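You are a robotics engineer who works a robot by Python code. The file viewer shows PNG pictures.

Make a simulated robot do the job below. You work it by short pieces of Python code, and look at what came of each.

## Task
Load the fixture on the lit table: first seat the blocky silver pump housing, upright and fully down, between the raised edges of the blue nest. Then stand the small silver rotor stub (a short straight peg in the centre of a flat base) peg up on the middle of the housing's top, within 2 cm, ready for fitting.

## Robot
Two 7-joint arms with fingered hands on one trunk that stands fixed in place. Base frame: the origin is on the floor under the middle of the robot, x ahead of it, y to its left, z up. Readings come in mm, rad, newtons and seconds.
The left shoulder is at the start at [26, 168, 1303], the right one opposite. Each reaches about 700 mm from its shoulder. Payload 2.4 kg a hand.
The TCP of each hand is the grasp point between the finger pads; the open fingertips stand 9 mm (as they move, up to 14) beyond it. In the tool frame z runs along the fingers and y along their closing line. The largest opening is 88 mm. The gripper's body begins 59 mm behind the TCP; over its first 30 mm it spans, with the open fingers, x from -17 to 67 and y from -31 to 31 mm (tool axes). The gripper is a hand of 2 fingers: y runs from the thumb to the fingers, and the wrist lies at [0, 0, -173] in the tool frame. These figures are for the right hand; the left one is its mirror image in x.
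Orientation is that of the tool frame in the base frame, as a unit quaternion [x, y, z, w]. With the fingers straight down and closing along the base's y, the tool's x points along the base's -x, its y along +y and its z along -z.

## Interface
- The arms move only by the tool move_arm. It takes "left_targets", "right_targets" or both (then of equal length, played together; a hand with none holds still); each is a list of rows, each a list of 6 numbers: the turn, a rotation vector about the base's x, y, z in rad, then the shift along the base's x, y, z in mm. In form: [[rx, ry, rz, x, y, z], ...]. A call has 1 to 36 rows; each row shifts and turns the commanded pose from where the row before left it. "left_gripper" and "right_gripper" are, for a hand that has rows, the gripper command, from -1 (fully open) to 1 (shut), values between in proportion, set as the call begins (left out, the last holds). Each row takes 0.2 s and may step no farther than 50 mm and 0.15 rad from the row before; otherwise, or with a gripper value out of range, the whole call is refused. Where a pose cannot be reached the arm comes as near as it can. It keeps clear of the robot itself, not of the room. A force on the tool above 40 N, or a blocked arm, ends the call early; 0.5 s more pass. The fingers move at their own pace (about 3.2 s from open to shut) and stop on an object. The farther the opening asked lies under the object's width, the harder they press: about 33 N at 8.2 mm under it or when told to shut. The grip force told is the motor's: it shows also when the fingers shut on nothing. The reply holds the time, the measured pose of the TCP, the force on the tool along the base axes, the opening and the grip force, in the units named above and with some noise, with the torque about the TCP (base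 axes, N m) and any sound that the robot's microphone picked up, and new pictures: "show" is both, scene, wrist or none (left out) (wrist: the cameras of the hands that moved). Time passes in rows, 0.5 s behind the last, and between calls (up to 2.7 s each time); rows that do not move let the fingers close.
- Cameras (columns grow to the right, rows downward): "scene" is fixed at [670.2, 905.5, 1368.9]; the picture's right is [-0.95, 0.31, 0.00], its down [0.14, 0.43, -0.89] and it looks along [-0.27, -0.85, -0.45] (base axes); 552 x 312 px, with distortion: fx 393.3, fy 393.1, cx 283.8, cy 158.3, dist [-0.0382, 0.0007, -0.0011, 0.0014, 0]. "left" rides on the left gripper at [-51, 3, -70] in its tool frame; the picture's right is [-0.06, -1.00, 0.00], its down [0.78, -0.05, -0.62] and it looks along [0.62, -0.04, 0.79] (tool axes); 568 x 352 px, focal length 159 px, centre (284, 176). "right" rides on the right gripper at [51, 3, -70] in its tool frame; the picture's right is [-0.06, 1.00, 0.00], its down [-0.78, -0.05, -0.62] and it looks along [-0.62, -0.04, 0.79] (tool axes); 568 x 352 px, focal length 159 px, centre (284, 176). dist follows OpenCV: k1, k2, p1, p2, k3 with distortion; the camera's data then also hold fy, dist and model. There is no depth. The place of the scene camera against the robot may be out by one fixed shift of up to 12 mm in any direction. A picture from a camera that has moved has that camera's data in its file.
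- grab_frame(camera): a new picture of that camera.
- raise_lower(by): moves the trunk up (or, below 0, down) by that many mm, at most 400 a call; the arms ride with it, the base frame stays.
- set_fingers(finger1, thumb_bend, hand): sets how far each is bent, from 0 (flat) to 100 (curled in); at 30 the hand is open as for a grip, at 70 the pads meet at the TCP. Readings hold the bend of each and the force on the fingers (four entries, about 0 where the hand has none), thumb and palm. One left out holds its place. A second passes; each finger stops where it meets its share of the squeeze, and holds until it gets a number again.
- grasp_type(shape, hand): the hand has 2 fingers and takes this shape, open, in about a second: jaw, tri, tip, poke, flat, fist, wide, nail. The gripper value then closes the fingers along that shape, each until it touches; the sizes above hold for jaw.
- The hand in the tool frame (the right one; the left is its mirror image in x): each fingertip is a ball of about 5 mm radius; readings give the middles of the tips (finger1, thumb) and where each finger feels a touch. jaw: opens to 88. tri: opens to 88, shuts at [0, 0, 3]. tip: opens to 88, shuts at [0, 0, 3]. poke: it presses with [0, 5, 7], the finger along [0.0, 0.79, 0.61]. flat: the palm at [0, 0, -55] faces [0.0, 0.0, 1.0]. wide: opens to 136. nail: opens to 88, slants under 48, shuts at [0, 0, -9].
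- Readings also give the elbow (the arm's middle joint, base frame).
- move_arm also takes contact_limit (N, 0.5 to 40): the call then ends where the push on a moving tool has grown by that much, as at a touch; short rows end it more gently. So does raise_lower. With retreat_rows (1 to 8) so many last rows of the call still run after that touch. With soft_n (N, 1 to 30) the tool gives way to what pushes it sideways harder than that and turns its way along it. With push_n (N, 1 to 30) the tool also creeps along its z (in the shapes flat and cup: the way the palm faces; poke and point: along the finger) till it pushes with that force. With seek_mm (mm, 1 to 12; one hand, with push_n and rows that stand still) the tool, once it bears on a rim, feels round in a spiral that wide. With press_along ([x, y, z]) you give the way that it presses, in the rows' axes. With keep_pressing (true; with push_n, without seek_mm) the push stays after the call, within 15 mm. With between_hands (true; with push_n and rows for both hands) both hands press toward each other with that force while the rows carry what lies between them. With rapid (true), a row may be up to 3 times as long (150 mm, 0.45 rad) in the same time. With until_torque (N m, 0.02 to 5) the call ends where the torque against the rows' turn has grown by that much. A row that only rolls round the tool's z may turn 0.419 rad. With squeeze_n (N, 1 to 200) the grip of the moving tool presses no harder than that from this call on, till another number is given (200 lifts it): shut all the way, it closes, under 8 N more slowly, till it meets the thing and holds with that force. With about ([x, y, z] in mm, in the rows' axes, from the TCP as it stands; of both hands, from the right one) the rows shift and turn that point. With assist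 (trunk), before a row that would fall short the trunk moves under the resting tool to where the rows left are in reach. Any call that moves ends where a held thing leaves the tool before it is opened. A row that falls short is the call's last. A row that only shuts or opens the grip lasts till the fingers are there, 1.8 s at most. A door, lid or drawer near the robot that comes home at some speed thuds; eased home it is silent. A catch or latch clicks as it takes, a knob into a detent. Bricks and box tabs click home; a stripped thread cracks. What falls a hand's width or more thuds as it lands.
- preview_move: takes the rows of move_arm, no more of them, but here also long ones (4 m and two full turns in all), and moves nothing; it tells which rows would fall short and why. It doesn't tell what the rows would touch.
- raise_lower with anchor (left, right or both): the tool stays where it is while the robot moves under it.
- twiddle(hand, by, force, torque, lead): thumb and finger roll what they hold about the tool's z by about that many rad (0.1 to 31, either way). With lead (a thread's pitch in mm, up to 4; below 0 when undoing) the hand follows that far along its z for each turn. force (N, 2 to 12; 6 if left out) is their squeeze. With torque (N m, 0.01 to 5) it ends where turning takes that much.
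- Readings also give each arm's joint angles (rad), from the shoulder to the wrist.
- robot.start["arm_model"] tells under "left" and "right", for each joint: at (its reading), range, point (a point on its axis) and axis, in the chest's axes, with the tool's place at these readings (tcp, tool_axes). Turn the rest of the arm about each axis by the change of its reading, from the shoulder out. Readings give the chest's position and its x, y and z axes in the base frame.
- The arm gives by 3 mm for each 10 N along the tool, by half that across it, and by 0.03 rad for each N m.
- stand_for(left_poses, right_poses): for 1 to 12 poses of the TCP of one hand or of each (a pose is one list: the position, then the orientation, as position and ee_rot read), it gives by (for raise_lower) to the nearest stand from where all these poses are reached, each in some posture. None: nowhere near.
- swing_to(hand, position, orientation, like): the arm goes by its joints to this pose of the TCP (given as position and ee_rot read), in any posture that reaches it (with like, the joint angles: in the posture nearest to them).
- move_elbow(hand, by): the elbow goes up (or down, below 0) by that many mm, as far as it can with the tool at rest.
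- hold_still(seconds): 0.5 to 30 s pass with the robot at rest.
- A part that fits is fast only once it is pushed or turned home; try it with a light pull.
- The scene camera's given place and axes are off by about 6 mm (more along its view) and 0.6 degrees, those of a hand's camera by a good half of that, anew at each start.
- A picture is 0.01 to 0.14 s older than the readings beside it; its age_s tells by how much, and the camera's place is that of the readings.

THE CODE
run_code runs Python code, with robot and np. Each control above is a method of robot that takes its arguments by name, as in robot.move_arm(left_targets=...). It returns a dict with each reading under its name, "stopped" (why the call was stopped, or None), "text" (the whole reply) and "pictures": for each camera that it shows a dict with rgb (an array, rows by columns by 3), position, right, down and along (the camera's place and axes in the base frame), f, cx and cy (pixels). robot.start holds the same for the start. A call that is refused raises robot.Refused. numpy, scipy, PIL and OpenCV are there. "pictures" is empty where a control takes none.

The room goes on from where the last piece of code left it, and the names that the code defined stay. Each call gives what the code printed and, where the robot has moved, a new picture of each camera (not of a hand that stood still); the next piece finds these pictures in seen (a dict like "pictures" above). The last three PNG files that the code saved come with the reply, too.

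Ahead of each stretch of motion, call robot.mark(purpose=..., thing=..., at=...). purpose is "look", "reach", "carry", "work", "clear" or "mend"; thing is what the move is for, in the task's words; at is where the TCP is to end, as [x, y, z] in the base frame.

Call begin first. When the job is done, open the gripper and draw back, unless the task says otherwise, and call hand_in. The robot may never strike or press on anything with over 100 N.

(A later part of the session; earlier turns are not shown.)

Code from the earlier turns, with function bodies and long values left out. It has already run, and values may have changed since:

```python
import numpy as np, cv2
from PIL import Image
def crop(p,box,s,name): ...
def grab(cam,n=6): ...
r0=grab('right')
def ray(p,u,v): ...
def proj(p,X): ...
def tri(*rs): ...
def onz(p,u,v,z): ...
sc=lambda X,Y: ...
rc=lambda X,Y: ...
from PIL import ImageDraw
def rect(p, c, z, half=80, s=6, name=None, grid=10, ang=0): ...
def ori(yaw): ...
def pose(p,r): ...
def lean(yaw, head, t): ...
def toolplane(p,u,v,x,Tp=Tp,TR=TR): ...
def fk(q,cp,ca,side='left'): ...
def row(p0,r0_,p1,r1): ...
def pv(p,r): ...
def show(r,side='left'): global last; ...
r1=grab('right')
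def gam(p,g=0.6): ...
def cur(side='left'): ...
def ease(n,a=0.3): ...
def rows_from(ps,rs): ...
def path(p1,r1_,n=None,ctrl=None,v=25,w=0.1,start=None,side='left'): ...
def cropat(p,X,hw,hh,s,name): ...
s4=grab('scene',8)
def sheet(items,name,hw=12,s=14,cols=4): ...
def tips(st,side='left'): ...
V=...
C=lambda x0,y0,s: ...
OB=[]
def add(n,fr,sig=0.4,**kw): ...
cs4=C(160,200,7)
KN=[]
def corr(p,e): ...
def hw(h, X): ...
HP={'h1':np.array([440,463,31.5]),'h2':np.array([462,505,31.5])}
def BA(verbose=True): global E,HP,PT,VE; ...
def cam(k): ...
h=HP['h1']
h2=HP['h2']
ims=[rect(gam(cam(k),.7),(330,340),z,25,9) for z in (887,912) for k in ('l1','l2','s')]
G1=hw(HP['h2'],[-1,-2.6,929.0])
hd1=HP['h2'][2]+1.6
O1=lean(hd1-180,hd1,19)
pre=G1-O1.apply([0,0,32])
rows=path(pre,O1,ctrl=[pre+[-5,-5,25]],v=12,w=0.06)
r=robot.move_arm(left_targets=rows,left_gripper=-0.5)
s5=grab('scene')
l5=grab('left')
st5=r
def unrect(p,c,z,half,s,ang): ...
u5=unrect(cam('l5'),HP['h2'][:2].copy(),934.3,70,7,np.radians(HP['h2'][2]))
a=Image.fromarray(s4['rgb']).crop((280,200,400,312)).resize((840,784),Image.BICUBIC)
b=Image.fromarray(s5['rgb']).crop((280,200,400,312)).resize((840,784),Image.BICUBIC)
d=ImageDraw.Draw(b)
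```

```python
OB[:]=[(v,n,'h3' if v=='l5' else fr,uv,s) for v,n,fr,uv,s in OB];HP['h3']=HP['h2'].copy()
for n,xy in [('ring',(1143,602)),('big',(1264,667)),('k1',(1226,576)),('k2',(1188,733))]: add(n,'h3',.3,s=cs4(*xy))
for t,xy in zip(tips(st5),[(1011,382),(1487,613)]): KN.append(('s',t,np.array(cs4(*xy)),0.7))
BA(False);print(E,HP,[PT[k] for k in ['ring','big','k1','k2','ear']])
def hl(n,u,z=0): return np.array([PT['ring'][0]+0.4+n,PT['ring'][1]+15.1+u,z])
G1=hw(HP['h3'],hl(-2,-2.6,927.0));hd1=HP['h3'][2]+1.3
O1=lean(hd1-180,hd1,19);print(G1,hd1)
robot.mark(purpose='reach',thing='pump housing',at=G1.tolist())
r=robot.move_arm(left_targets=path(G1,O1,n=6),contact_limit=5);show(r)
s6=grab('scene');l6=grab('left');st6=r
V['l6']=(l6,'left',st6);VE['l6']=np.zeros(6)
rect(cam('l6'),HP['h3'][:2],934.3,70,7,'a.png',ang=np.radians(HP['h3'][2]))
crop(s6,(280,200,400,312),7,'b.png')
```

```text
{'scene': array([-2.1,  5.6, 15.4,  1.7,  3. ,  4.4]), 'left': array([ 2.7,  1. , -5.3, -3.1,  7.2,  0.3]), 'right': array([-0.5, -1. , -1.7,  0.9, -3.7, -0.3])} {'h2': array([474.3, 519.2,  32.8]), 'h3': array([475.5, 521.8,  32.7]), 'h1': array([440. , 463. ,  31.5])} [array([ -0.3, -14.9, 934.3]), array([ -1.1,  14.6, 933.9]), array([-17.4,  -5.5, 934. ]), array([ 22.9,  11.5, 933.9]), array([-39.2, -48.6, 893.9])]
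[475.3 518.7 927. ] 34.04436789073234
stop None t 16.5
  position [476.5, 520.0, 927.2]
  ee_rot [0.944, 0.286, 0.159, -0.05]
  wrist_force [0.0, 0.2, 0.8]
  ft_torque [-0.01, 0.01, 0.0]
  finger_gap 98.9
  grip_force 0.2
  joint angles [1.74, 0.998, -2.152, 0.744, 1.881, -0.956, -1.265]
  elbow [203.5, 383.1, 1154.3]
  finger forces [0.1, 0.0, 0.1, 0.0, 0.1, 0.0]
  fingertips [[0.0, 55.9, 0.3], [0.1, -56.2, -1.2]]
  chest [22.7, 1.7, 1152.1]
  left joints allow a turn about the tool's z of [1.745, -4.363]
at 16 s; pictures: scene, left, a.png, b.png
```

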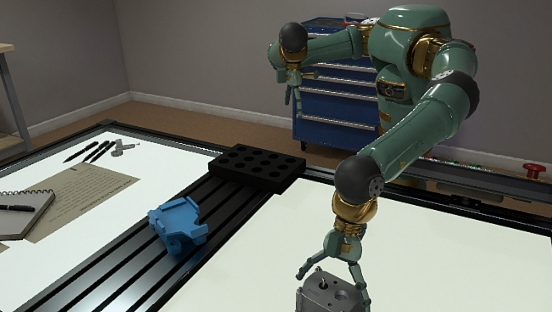

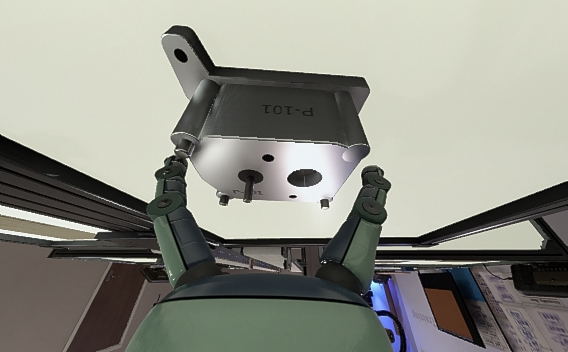

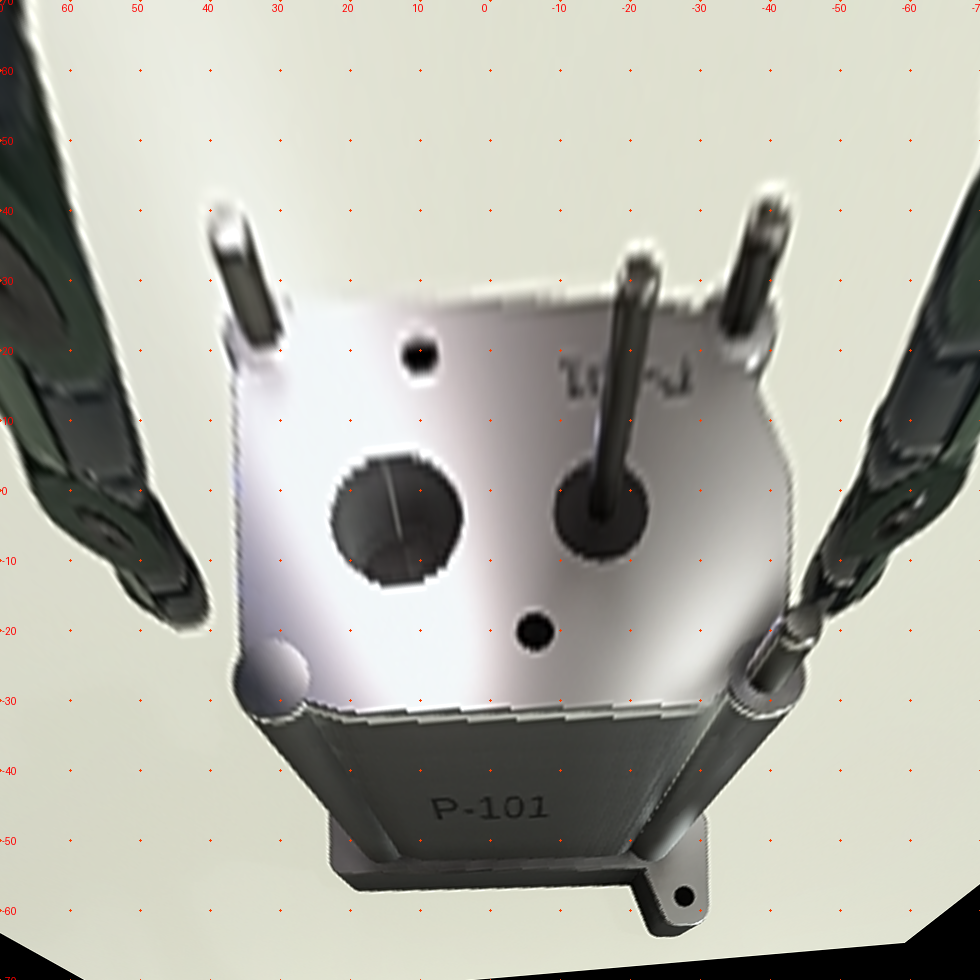

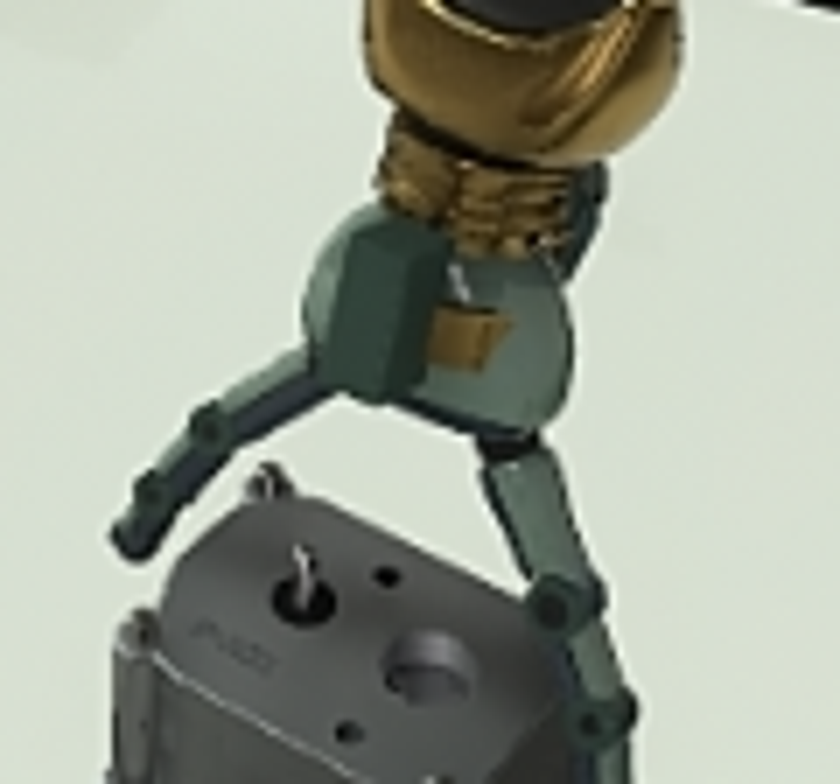

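```python
u6=unrect(cam('l6'),HP['h3'][:2].copy(),934.3,70,7,np.radians(HP['h3'][2]))
for n,xy,sg in [('ring',(601,512),.3),('big',(397,520),.3),('k1',(535,632),.3),('k2',(420,356),.3),('ear',(684,896),.3),('pin',(639,272),.8)]: add(n,'h3',sg,l6=u6(*xy))
BA(False);print(E,HP,[PT[k] for k in ['ring','big','k1','k2','ear']],VE)
print(hw(HP['h3'],hl(-2,-2.6,927.0)))
r=robot.move_arm(left_targets=[[0]*6]*2,left_gripper=1);show(r)
s7=grab('scene');l7=grab('left');st7=r
crop(s7,(280,200,400,312),7,'a.png');crop(gam(l7,.7),(130,20,430,300),4,'b.png')
```

```text
{'scene': array([-2.3,  5.7, 15.6,  1.7,  3.2,  4.2]), 'left': array([ 3.2,  1.3, -4.8, -1.3,  6. ,  0.2]), 'right': array([-0.4, -1.1, -1.7,  1. , -4.1, -0.5])} {'h2': array([474.4, 519.3,  32.7]), 'h3': array([475.5, 521.6,  32.5]), 'h1': array([440. , 463. ,  31.5])} [array([ -0.5, -15. , 934.1]), array([ -1.3,  14.6, 933.7]), array([-17.6,  -5.6, 933.8]), array([ 22.7,  11.4, 933.7]), array([-39.4, -48.5, 894.5])] {'r0': array([-0. ,  0. ,  0. , -0.1, -0. ,  0.1]), 'r1': array([ 0. , -0. , -0. ,  0.1, -0. , -0.1]), 'l0': array([ 0. ,  0.1,  0.1, -0.5,  0.1,  0.2]), 'l1': array([-0.2, -0. ,  0.1, -0.1,  0. , -0.2]), 'l2': array([-0.1, -0.2, -0.2,  0.3, -0.1, -0.1]), 'l4': array([ 0.5, -0.6, -0.2,  0.4,  0.2,  0.1]), 'l5': array([-0.7, -0. , -0.2,  0. , -0.3, -0. ]), 'l6': array([ 0.4,  0.9,  0.3, -0.2,  0.2, -0. ]), 's': array([0., 0., 0., 0., 0., 0.])}
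[475.1 518.3 927. ]
stop None t 18.4
  position [475.5, 519.6, 927.7]
  ee_rot [0.944, 0.286, 0.159, -0.05]
  wrist_force [-1.1, 0.8, 0.7]
  ft_torque [0.01, 0.0, -0.03]
  finger_gap 76.3
  grip_force 32.7
  joint angles [1.742, 0.998, -2.152, 0.744, 1.88, -0.958, -1.265]
  elbow [202.4, 382.2, 1152.1]
  finger forces [28.4, 0.0, 0.0, 0.1, 29.4, 0.1]
  fingertips [[-0.1, 43.8, 4.5], [-0.1, -42.9, 3.9]]
  chest [22.6, 1.9, 1152.1]
  left_mean force [0.15, 0.33, 0.05]
  left_touch [[0.1, 42.2, 2.9], [1.1, -39.5, -2.8]]
  left joints allow a turn about the tool's z of [1.745, -4.363]
at 18 s; pictures: scene, left, a.png, b.png
```

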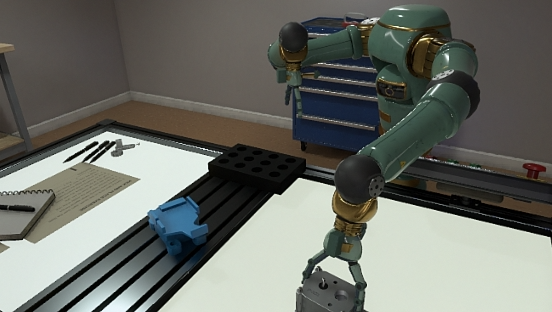

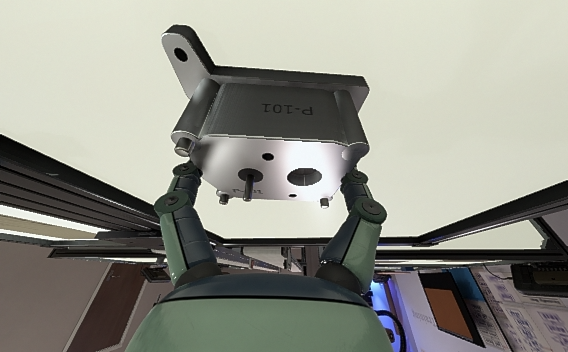

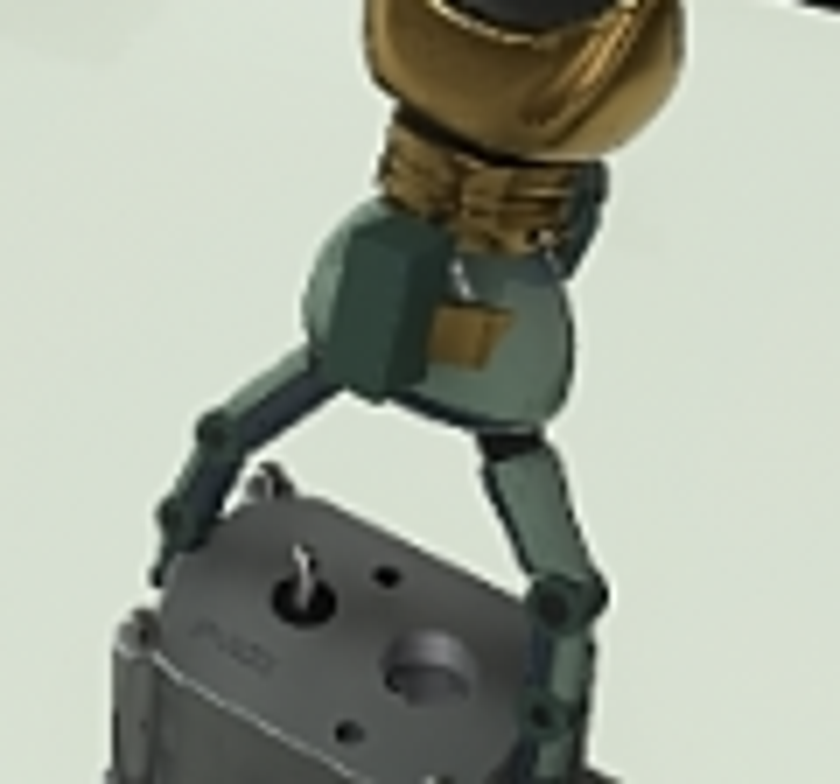

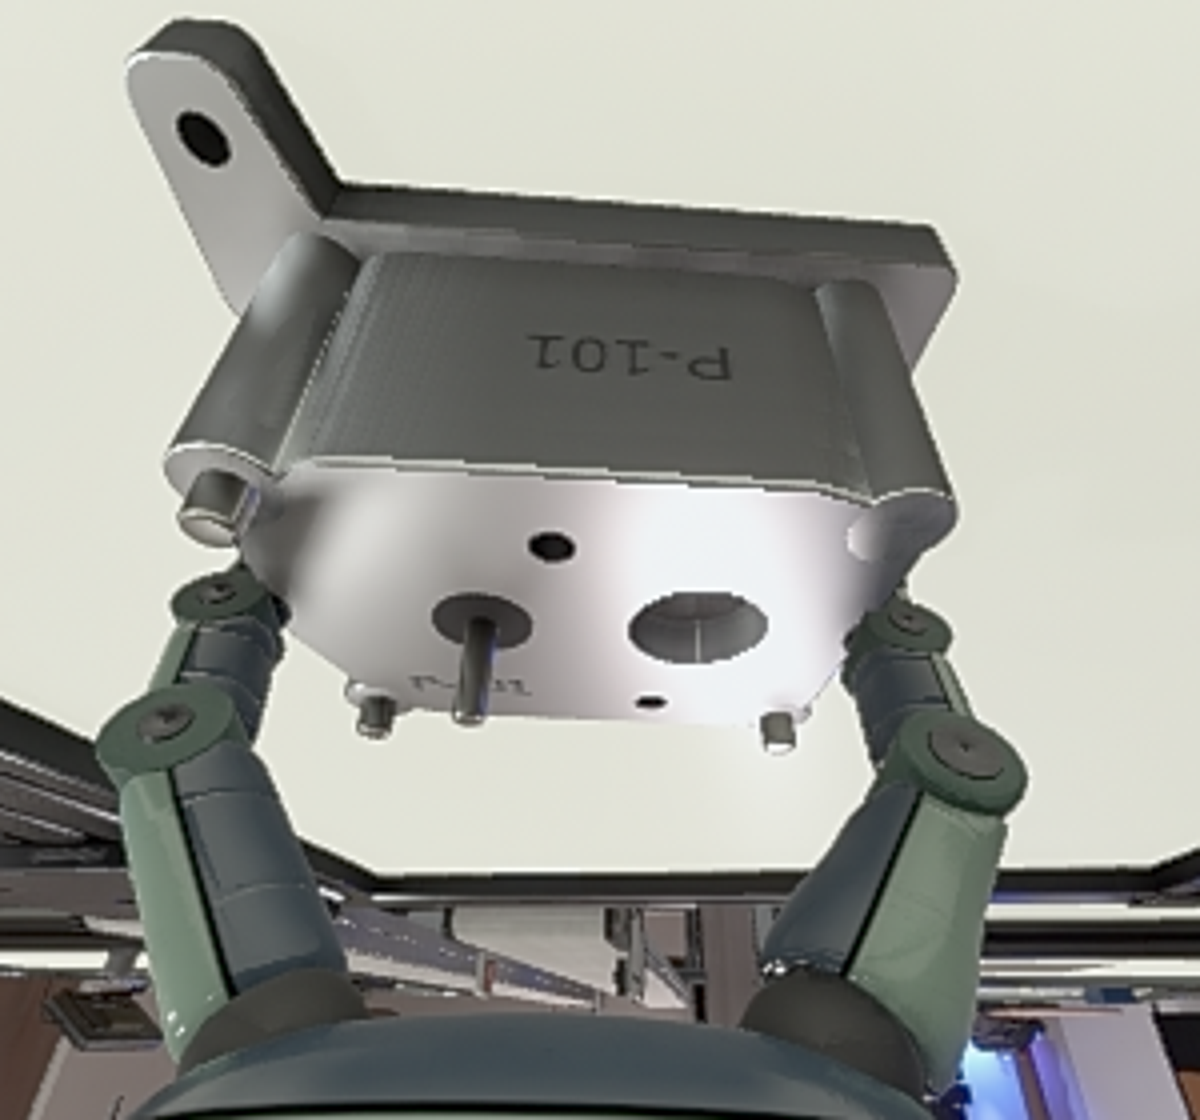

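```python
SD=np.array([475,390,927.5])
robot.mark(purpose='carry',thing='pump housing',at=SD.tolist())
r=robot.move_arm(left_targets=[[0,0,0,0,0,z] for z in (2,4,5,4,2)]);show(r)
s8=grab('scene');l8=grab('left');st8=r
crop(s8,(280,200,400,312),7,'a.png');crop(gam(l8,.7),(130,20,430,300),4,'b.png')
for h2_ in (-50,-40,-30):
  for sd in ([475,390,944],[485,395,944],[495,400,944]):
    O2=lean(h2_,h2_+180,19)
    rows=path(sd,O2)
    print(h2_,sd,len(rows),robot.preview_move(left_targets=rows+[[0,0,0,0,0,-17],row(sd,O2,sd,lean(h2_,h2_,48))])['text'][:130].split('\n')[0])
```

```text
stop None t 19.6
  position [476.5, 519.7, 944.4]
  ee_rot [0.944, 0.286, 0.159, -0.05]
  wrist_force [-0.3, 1.3, -7.2]
  ft_torque [0.0, 0.0, -0.02]
  finger_gap 75.7
  grip_force 32.8
  joint angles [1.803, 1.021, -2.152, 0.787, 1.84, -1.0, -1.241]
  elbow [199.5, 385.9, 1164.1]
  finger forces [30.2, 0.1, 0.1, 0.0, 30.2, 0.0]
  fingertips [[0.1, 44.7, 3.2], [-0.1, -41.9, 3.7]]
  chest [22.9, 3.3, 1152.9]
  left_touch [[-0.5, 43.6, 1.1], [-0.1, -38.9, -1.7]]
  left joints allow a turn about the tool's z of [1.745, -4.189]
-50 [475, 390, 944] 17 every row is in reach
-50 [485, 395, 944] 17 every row is in reach
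-50 [495, 400, 944] 17 left hand would fall short: row 16, 17, 18 (row 16: the arm is stretched; short by 3.0 mm and 0.052 rad; another posture of the ar
-40 [475, 390, 944] 19 every row is in reach
-40 [485, 395, 944] 19 left hand would fall short: row 20 (row 20: the arm is stretched; short by 18.0 mm and 0.0 rad; another posture of the arm reaches
-40 [495, 400, 944] 19 left hand would fall short: row 15, 16, 17, 18, 19, 20, 21 (row 15: the arm is stretched; short by 3.0 mm and 0.052 rad; another p
-30 [475, 390, 944] 21 every row is in reach
-30 [485, 395, 944] 21 left hand would fall short: row 17, 18, 19, 20, 21, 22 (row 17: the arm is stretched; short by 3.0 mm and 0.052 rad; another postu
-30 [495, 400, 944] 21 left hand would fall short: row 15, 16, 17, 18, 19, 20, 21, 22, 23 (row 15: the arm is stretched; short by 5.0 mm and 0.105 rad; a
at 20 s; pictures: scene, left, a.png, b.png
```

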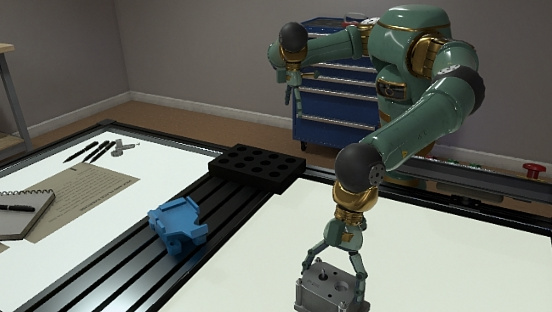

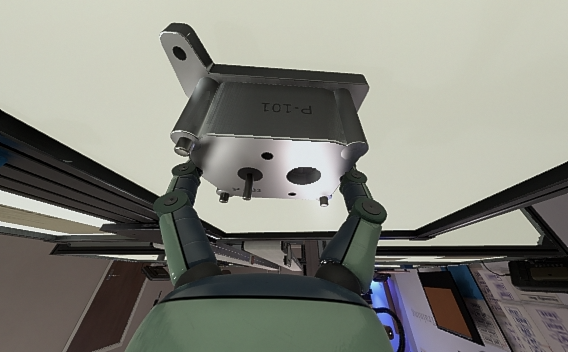

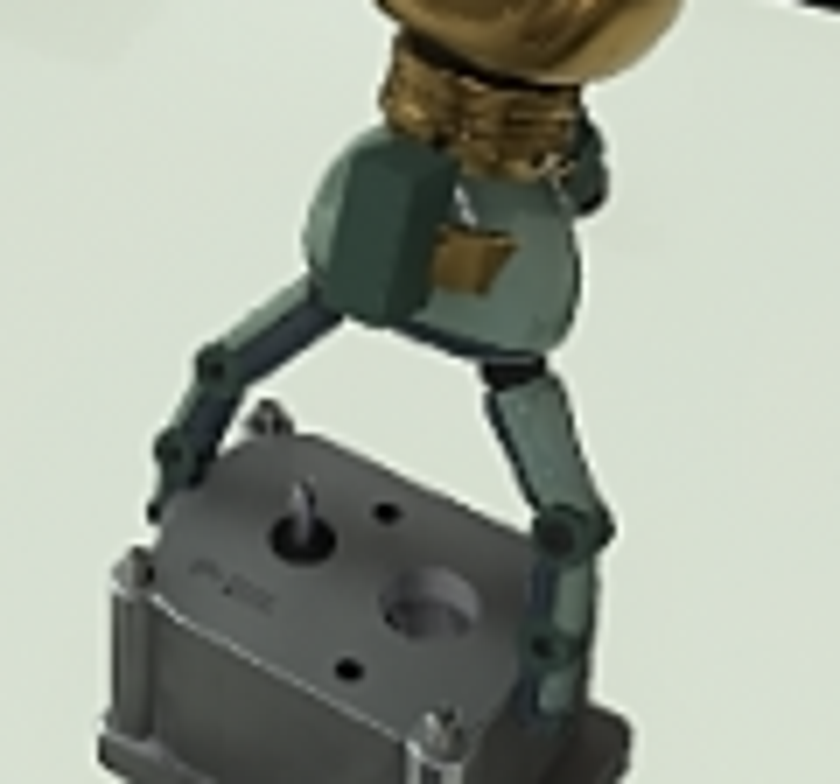

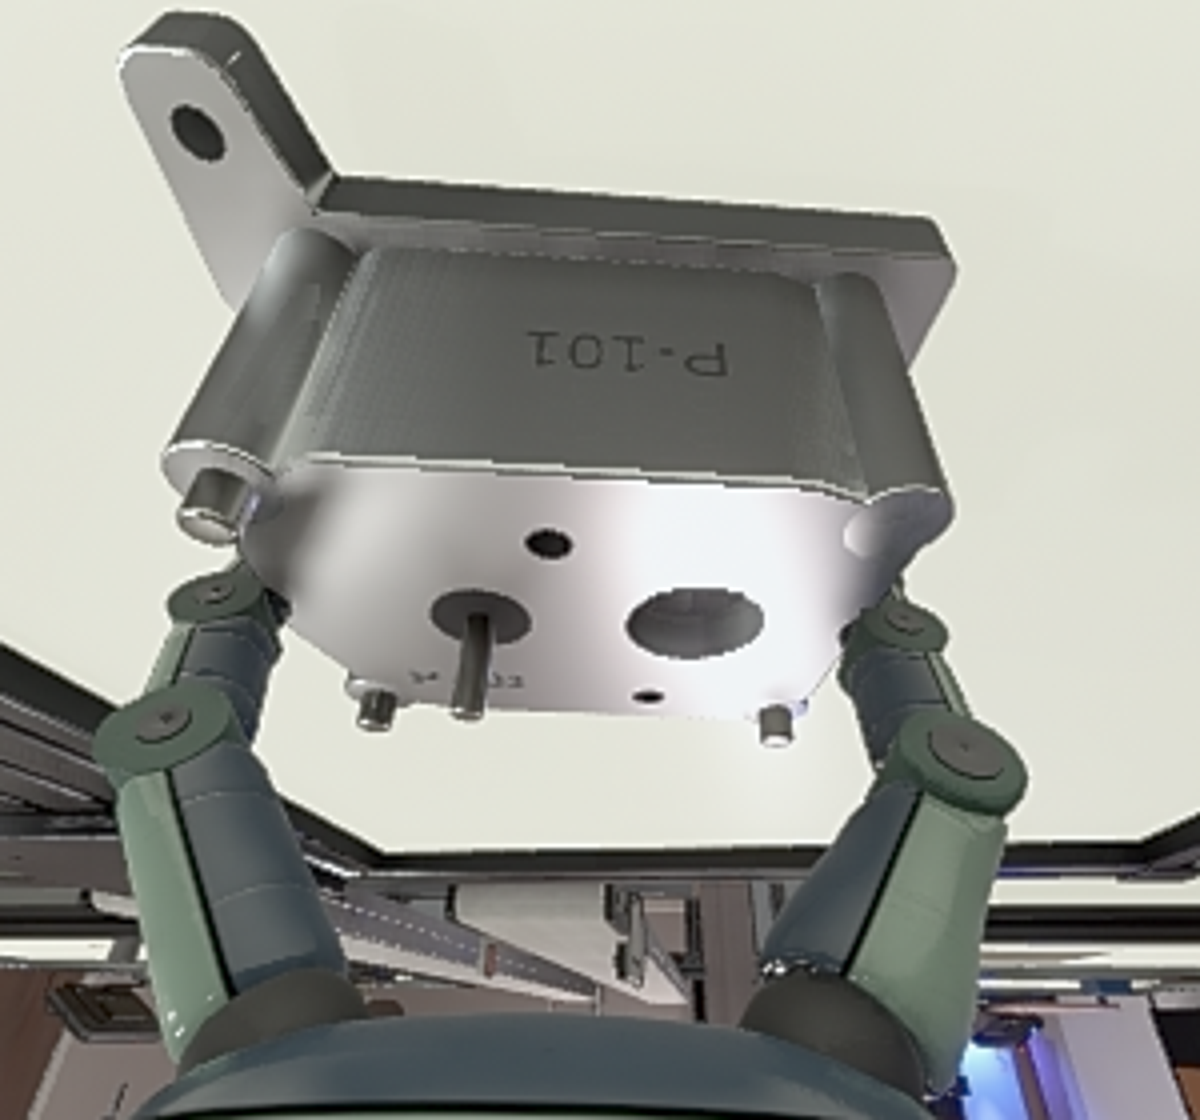

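```python
hd2=-40;SD=np.array([470,388,927.5])
robot.mark(purpose='carry',thing='pump housing',at=SD.tolist())
O2=lean(hd2,hd2+180,19)
r=robot.move_arm(left_targets=path(SD+[0,0,8],O2,n=26,ctrl=[[470,470,952],[470,388,952]]));show(r)
if not r['stopped'] and r['left_finger_gap']>70:
    r=robot.move_arm(left_targets=path(SD+[0,0,-1.5],O2,n=4),contact_limit=7);show(r)
s9=grab('scene');l9=grab('left');st9=r;r9=grab('right')
cropat(s9,SD,60,55,8,'a.png')
```

```text
stop None t 25.3
  position [471.0, 386.6, 935.0]
  ee_rot [0.336, 0.927, 0.054, -0.157]
  wrist_force [-0.3, 0.1, -6.9]
  ft_torque [0.0, -0.03, 0.01]
  finger_gap 75.4
  grip_force 32.7
  joint angles [1.696, 0.672, -2.033, 0.698, 1.717, -1.585, 0.873]
  elbow [264.8, 315.5, 1152.4]
  finger forces [30.2, 0.0, 0.1, 0.1, 30.1, 0.1]
  fingertips [[0.1, 44.7, 3.2], [-0.1, -41.9, 3.7]]
  chest [23.2, 1.6, 1152.8]
  left_touch [[0.0, 43.1, 0.8], [-0.5, -40.0, -1.7]]
  left joints allow a turn about the tool's z of [3.84, -2.094]
stop None t 26.5
  position [469.5, 390.4, 928.9]
  ee_rot [0.337, 0.927, 0.057, -0.154]
  wrist_force [-1.0, 0.1, -5.9]
  ft_torque [0.0, 0.04, -0.04]
  finger_gap 75.4
  grip_force 33.2
  joint angles [1.682, 0.679, -2.03, 0.705, 1.71, -1.562, 0.878]
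  elbow [264.4, 316.6, 1147.6]
  finger forces [30.0, 0.0, 0.0, 0.0, 30.0, 0.1]
  fingertips [[0.1, 44.7, 3.2], [-0.1, -41.9, 3.7]]
  chest [23.0, 1.6, 1152.9]
  left_touch [[0.4, 42.5, 1.3], [-0.3, -39.6, -2.1]]
  left joints allow a turn about the tool's z of [3.84, -2.094]
a.png (241, 183, 361, 293) 8
at 26 s; pictures: scene, left, a.png
```

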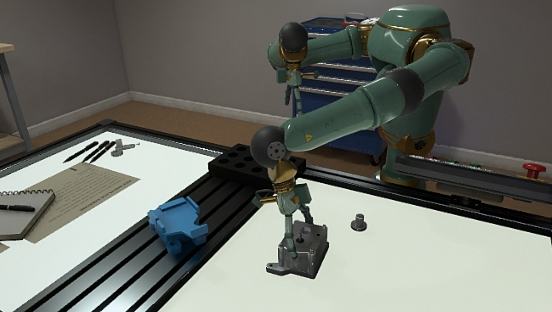

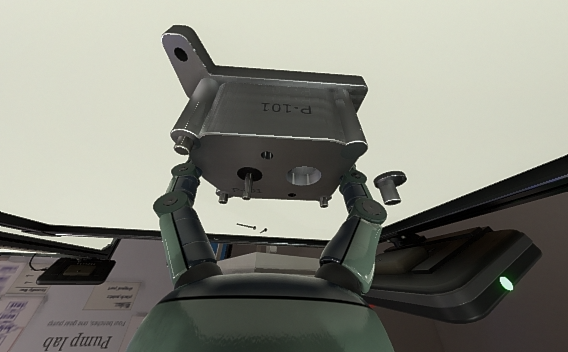

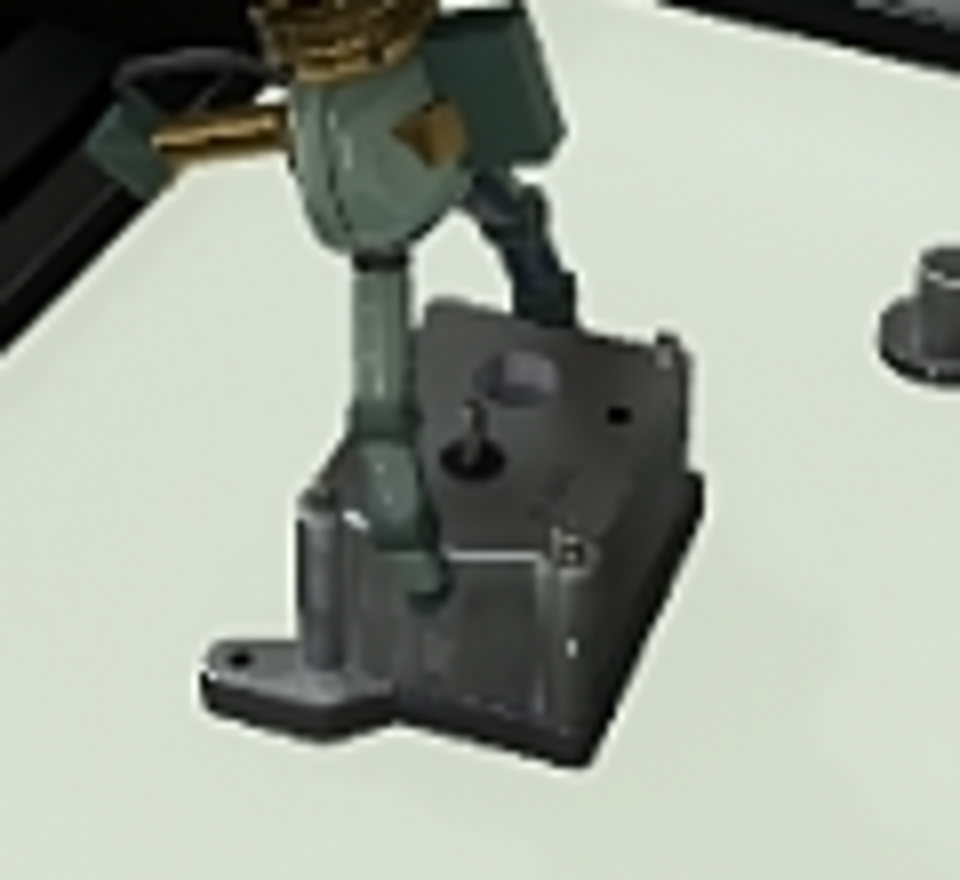

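```python
r=robot.move_arm(left_targets=[[0,0,0,0,0,-1]]*3,contact_limit=6);show(r)
s10=grab('scene');l10=grab('left');st10=r;r10=grab('right')
cropat(gam(s10,.7),SD,45,45,12,'a.png');crop(gam(l10,.7),(130,20,430,300),4,'b.png');crop(r10,(470,110,568,220),10,'c.png')
```

```text
stop stopped in row 3 (left hand): the force on the tool changed by as much as was asked; the commanded pose now lies on the row's line, as far along as the tool got t 27.8
  position [469.4, 388.7, 927.3]
  ee_rot [0.337, 0.927, 0.056, -0.154]
  wrist_force [-0.4, -0.4, -5.6]
  ft_torque [-0.08, 0.06, 0.03]
  finger_gap 74.4
  grip_force 33.2
  joint angles [1.679, 0.681, -2.026, 0.707, 1.709, -1.564, 0.878]
  elbow [262.7, 318.0, 1145.9]
  finger forces [29.7, 0.0, 0.0, 0.0, 30.1, 0.0]
  fingertips [[0.1, 44.7, 3.2], [-0.1, -41.9, 3.7]]
  chest [23.0, 1.4, 1152.8]
  left_touch [[0.1, 44.1, 0.6], [0.6, -39.3, -1.8]]
  left joints allow a turn about the tool's z of [3.84, -2.094]
  stopped in row 3 (left hand) the force on the tool changed by as much as was asked; the commanded pose now lies on the row's line, as far along as the tool got
a.png (256, 193, 346, 283) 12
at 28 s; pictures: scene, a.png, b.png, c.png
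```

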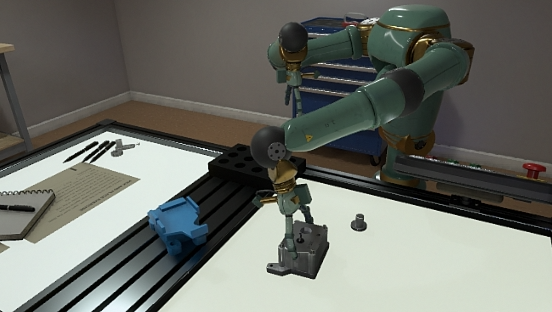

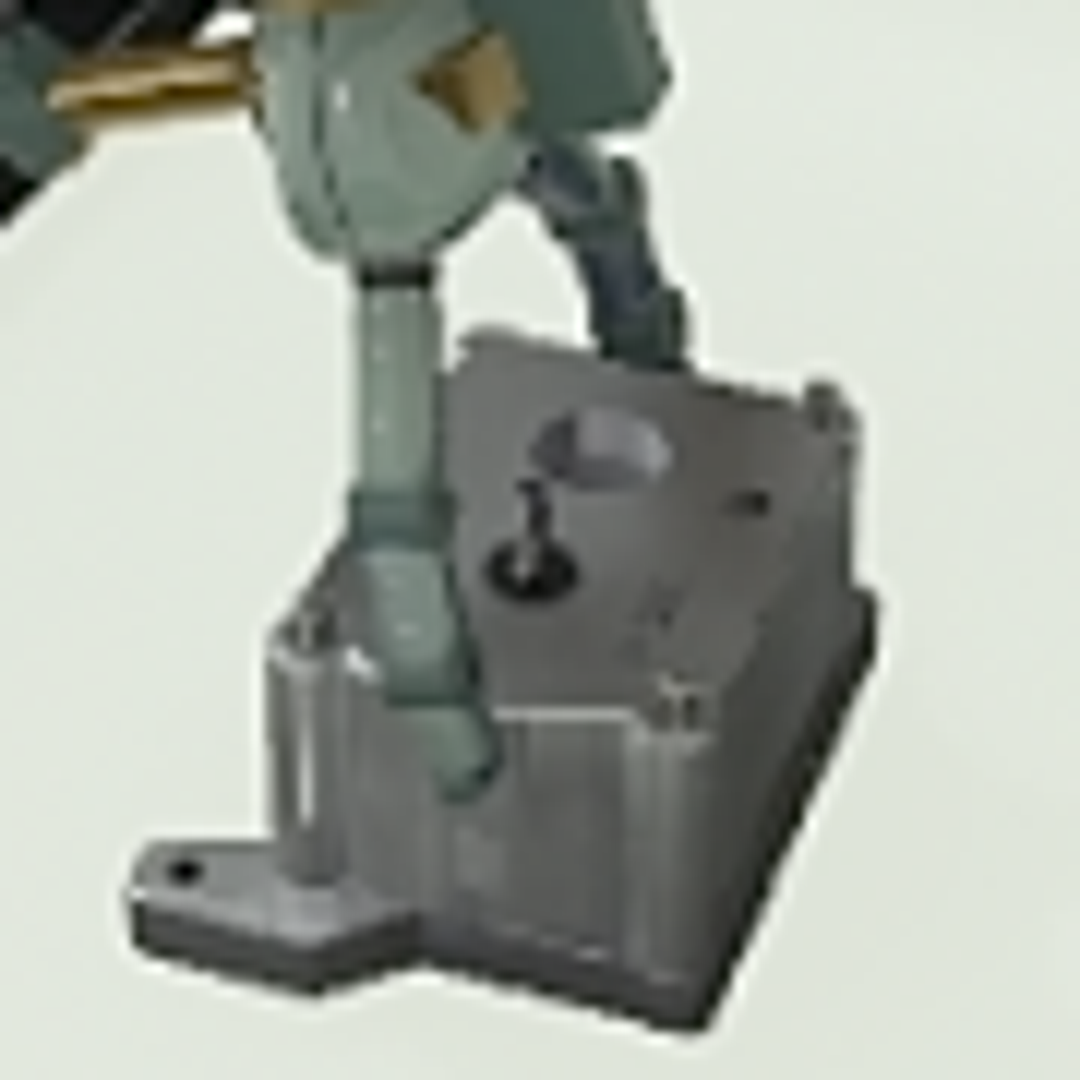

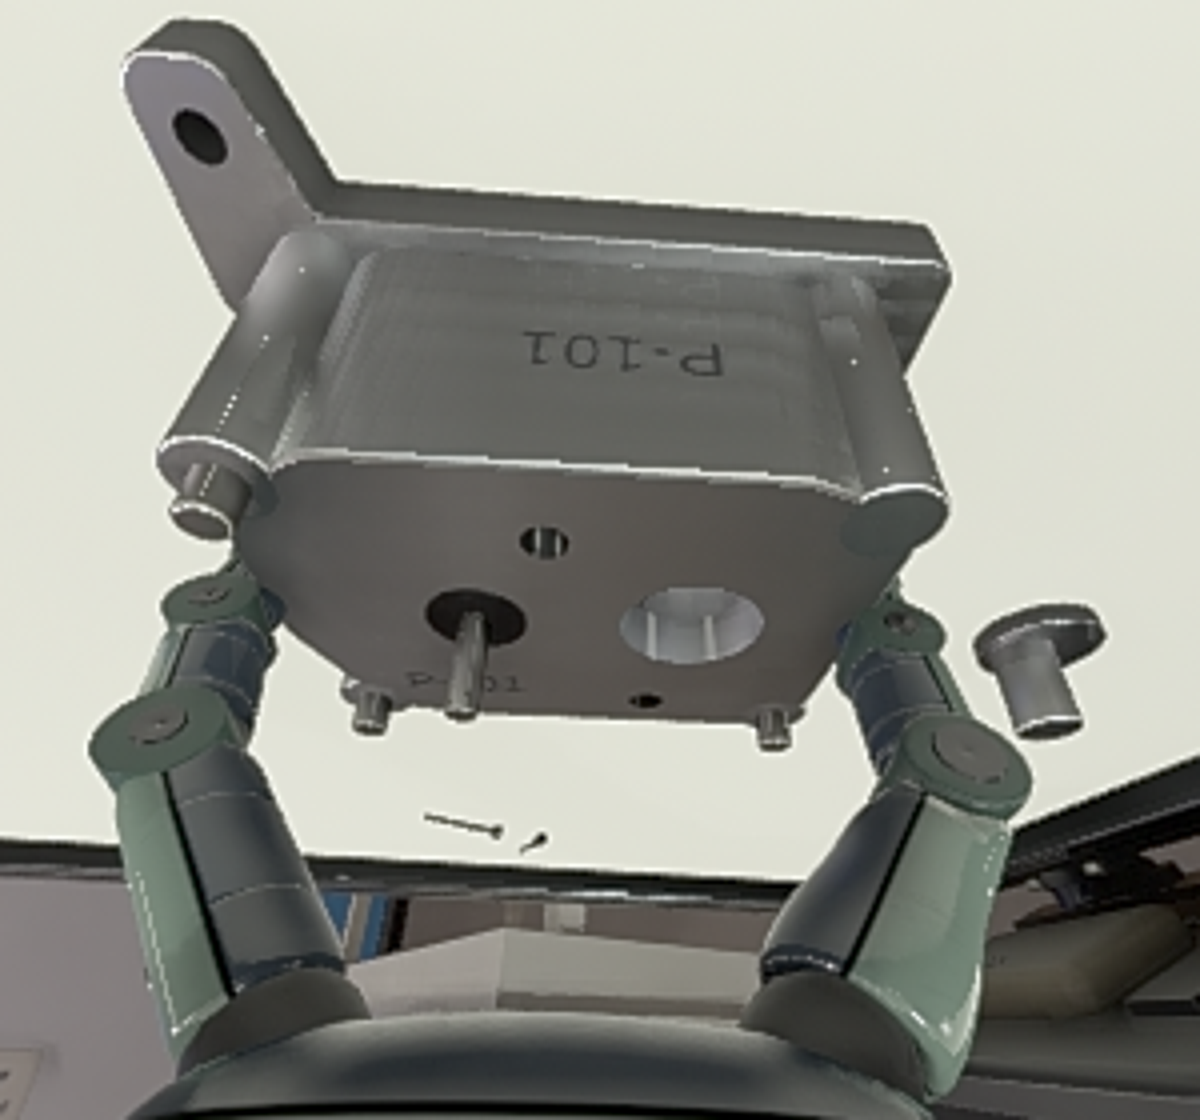

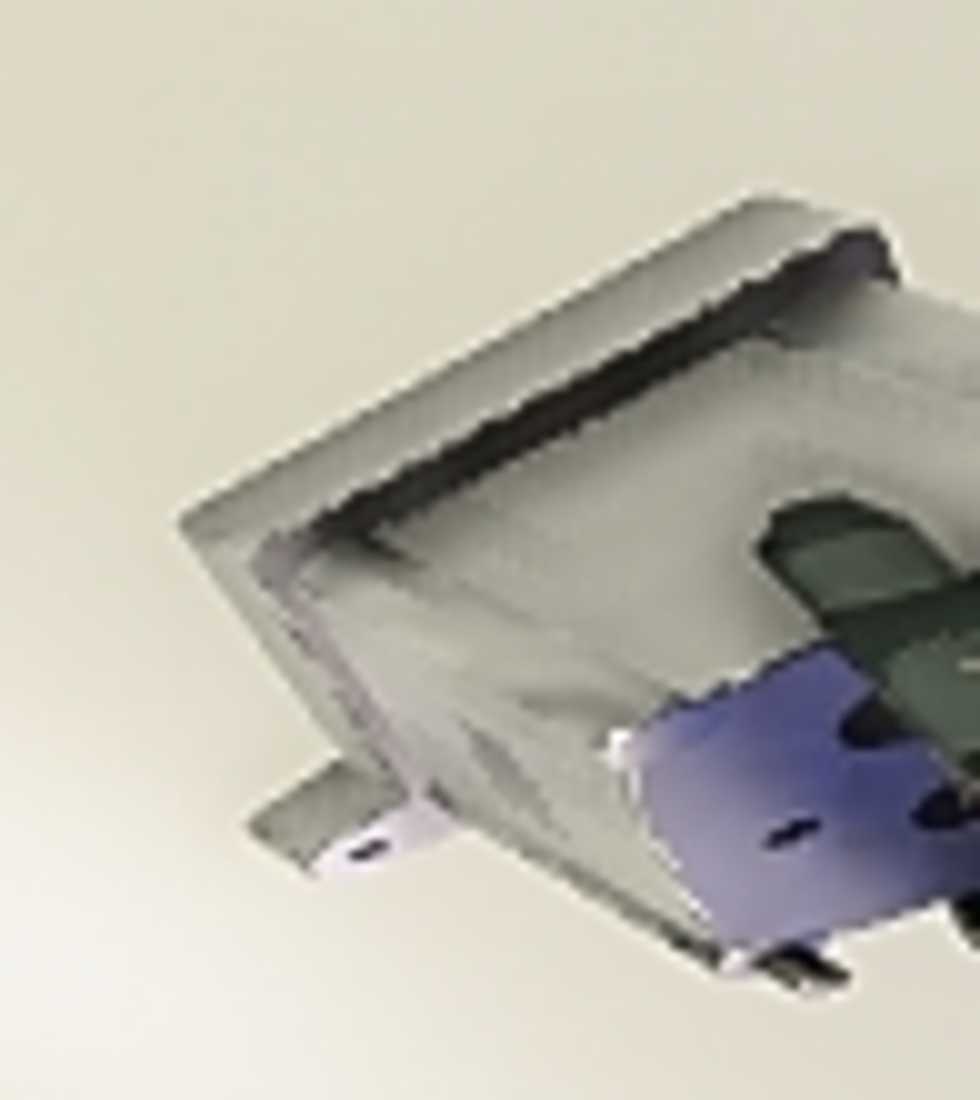

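```python
tipc=np.array([469.6,389.0,927.2])+O2.apply([0,0,3.5]);tipc[2]=925.5
LEAN=48
O3=lean(hd2,hd2,LEAN);G2=tipc-O3.apply([0,0,3.5]);print(G2)
robot.mark(purpose='reach',thing='pump housing',at=G2.tolist())
rows=[[0]*6]+path(G2,O3,n=14,ctrl=[G2+[0,0,5]])
r=robot.move_arm(left_targets=rows,left_gripper=-0.48);show(r)
s11=grab('scene');l11=grab('left');st11=r;r11=grab('right')
V['l11']=(l11,'left',st11);VE['l11']=np.zeros(6);V['r11']=(r11,'right',st11);VE['r11']=np.zeros(6)
HP['h4']=np.array([467,388,138.5])
rect(gam(cam('l11'),.7),HP['h4'][:2],933.8,70,7,'a.png',ang=np.radians(HP['h4'][2]))
crop(gam(s11,.7),(256,193,346,283),12,'b.png');crop(r11,(470,110,568,220),10,'c.png')
```

```text
[466.7 391.4 927.8]
stop None t 32.8
  position [466.4, 389.7, 928.2]
  ee_rot [0.309, 0.86, -0.138, 0.381]
  wrist_force [0.0, -0.3, 1.1]
  ft_torque [-0.02, -0.01, 0.01]
  finger_gap 101.8
  grip_force 0.1
  joint angles [1.33, 1.307, -1.571, 1.222, 2.429, -0.785, 0.325]
  elbow [132.5, 419.7, 1122.1]
  finger forces [0.0, 0.0, 0.0, 0.0, 0.0, 0.1]
  fingertips [[0.1, 55.2, -0.4], [0.4, -55.7, -0.7]]
  chest [22.3, 2.0, 1153.4]
  left joints allow a turn about the tool's z of [3.316, -2.793]
at 33 s; pictures: scene, left, a.png, b.png, c.png
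```

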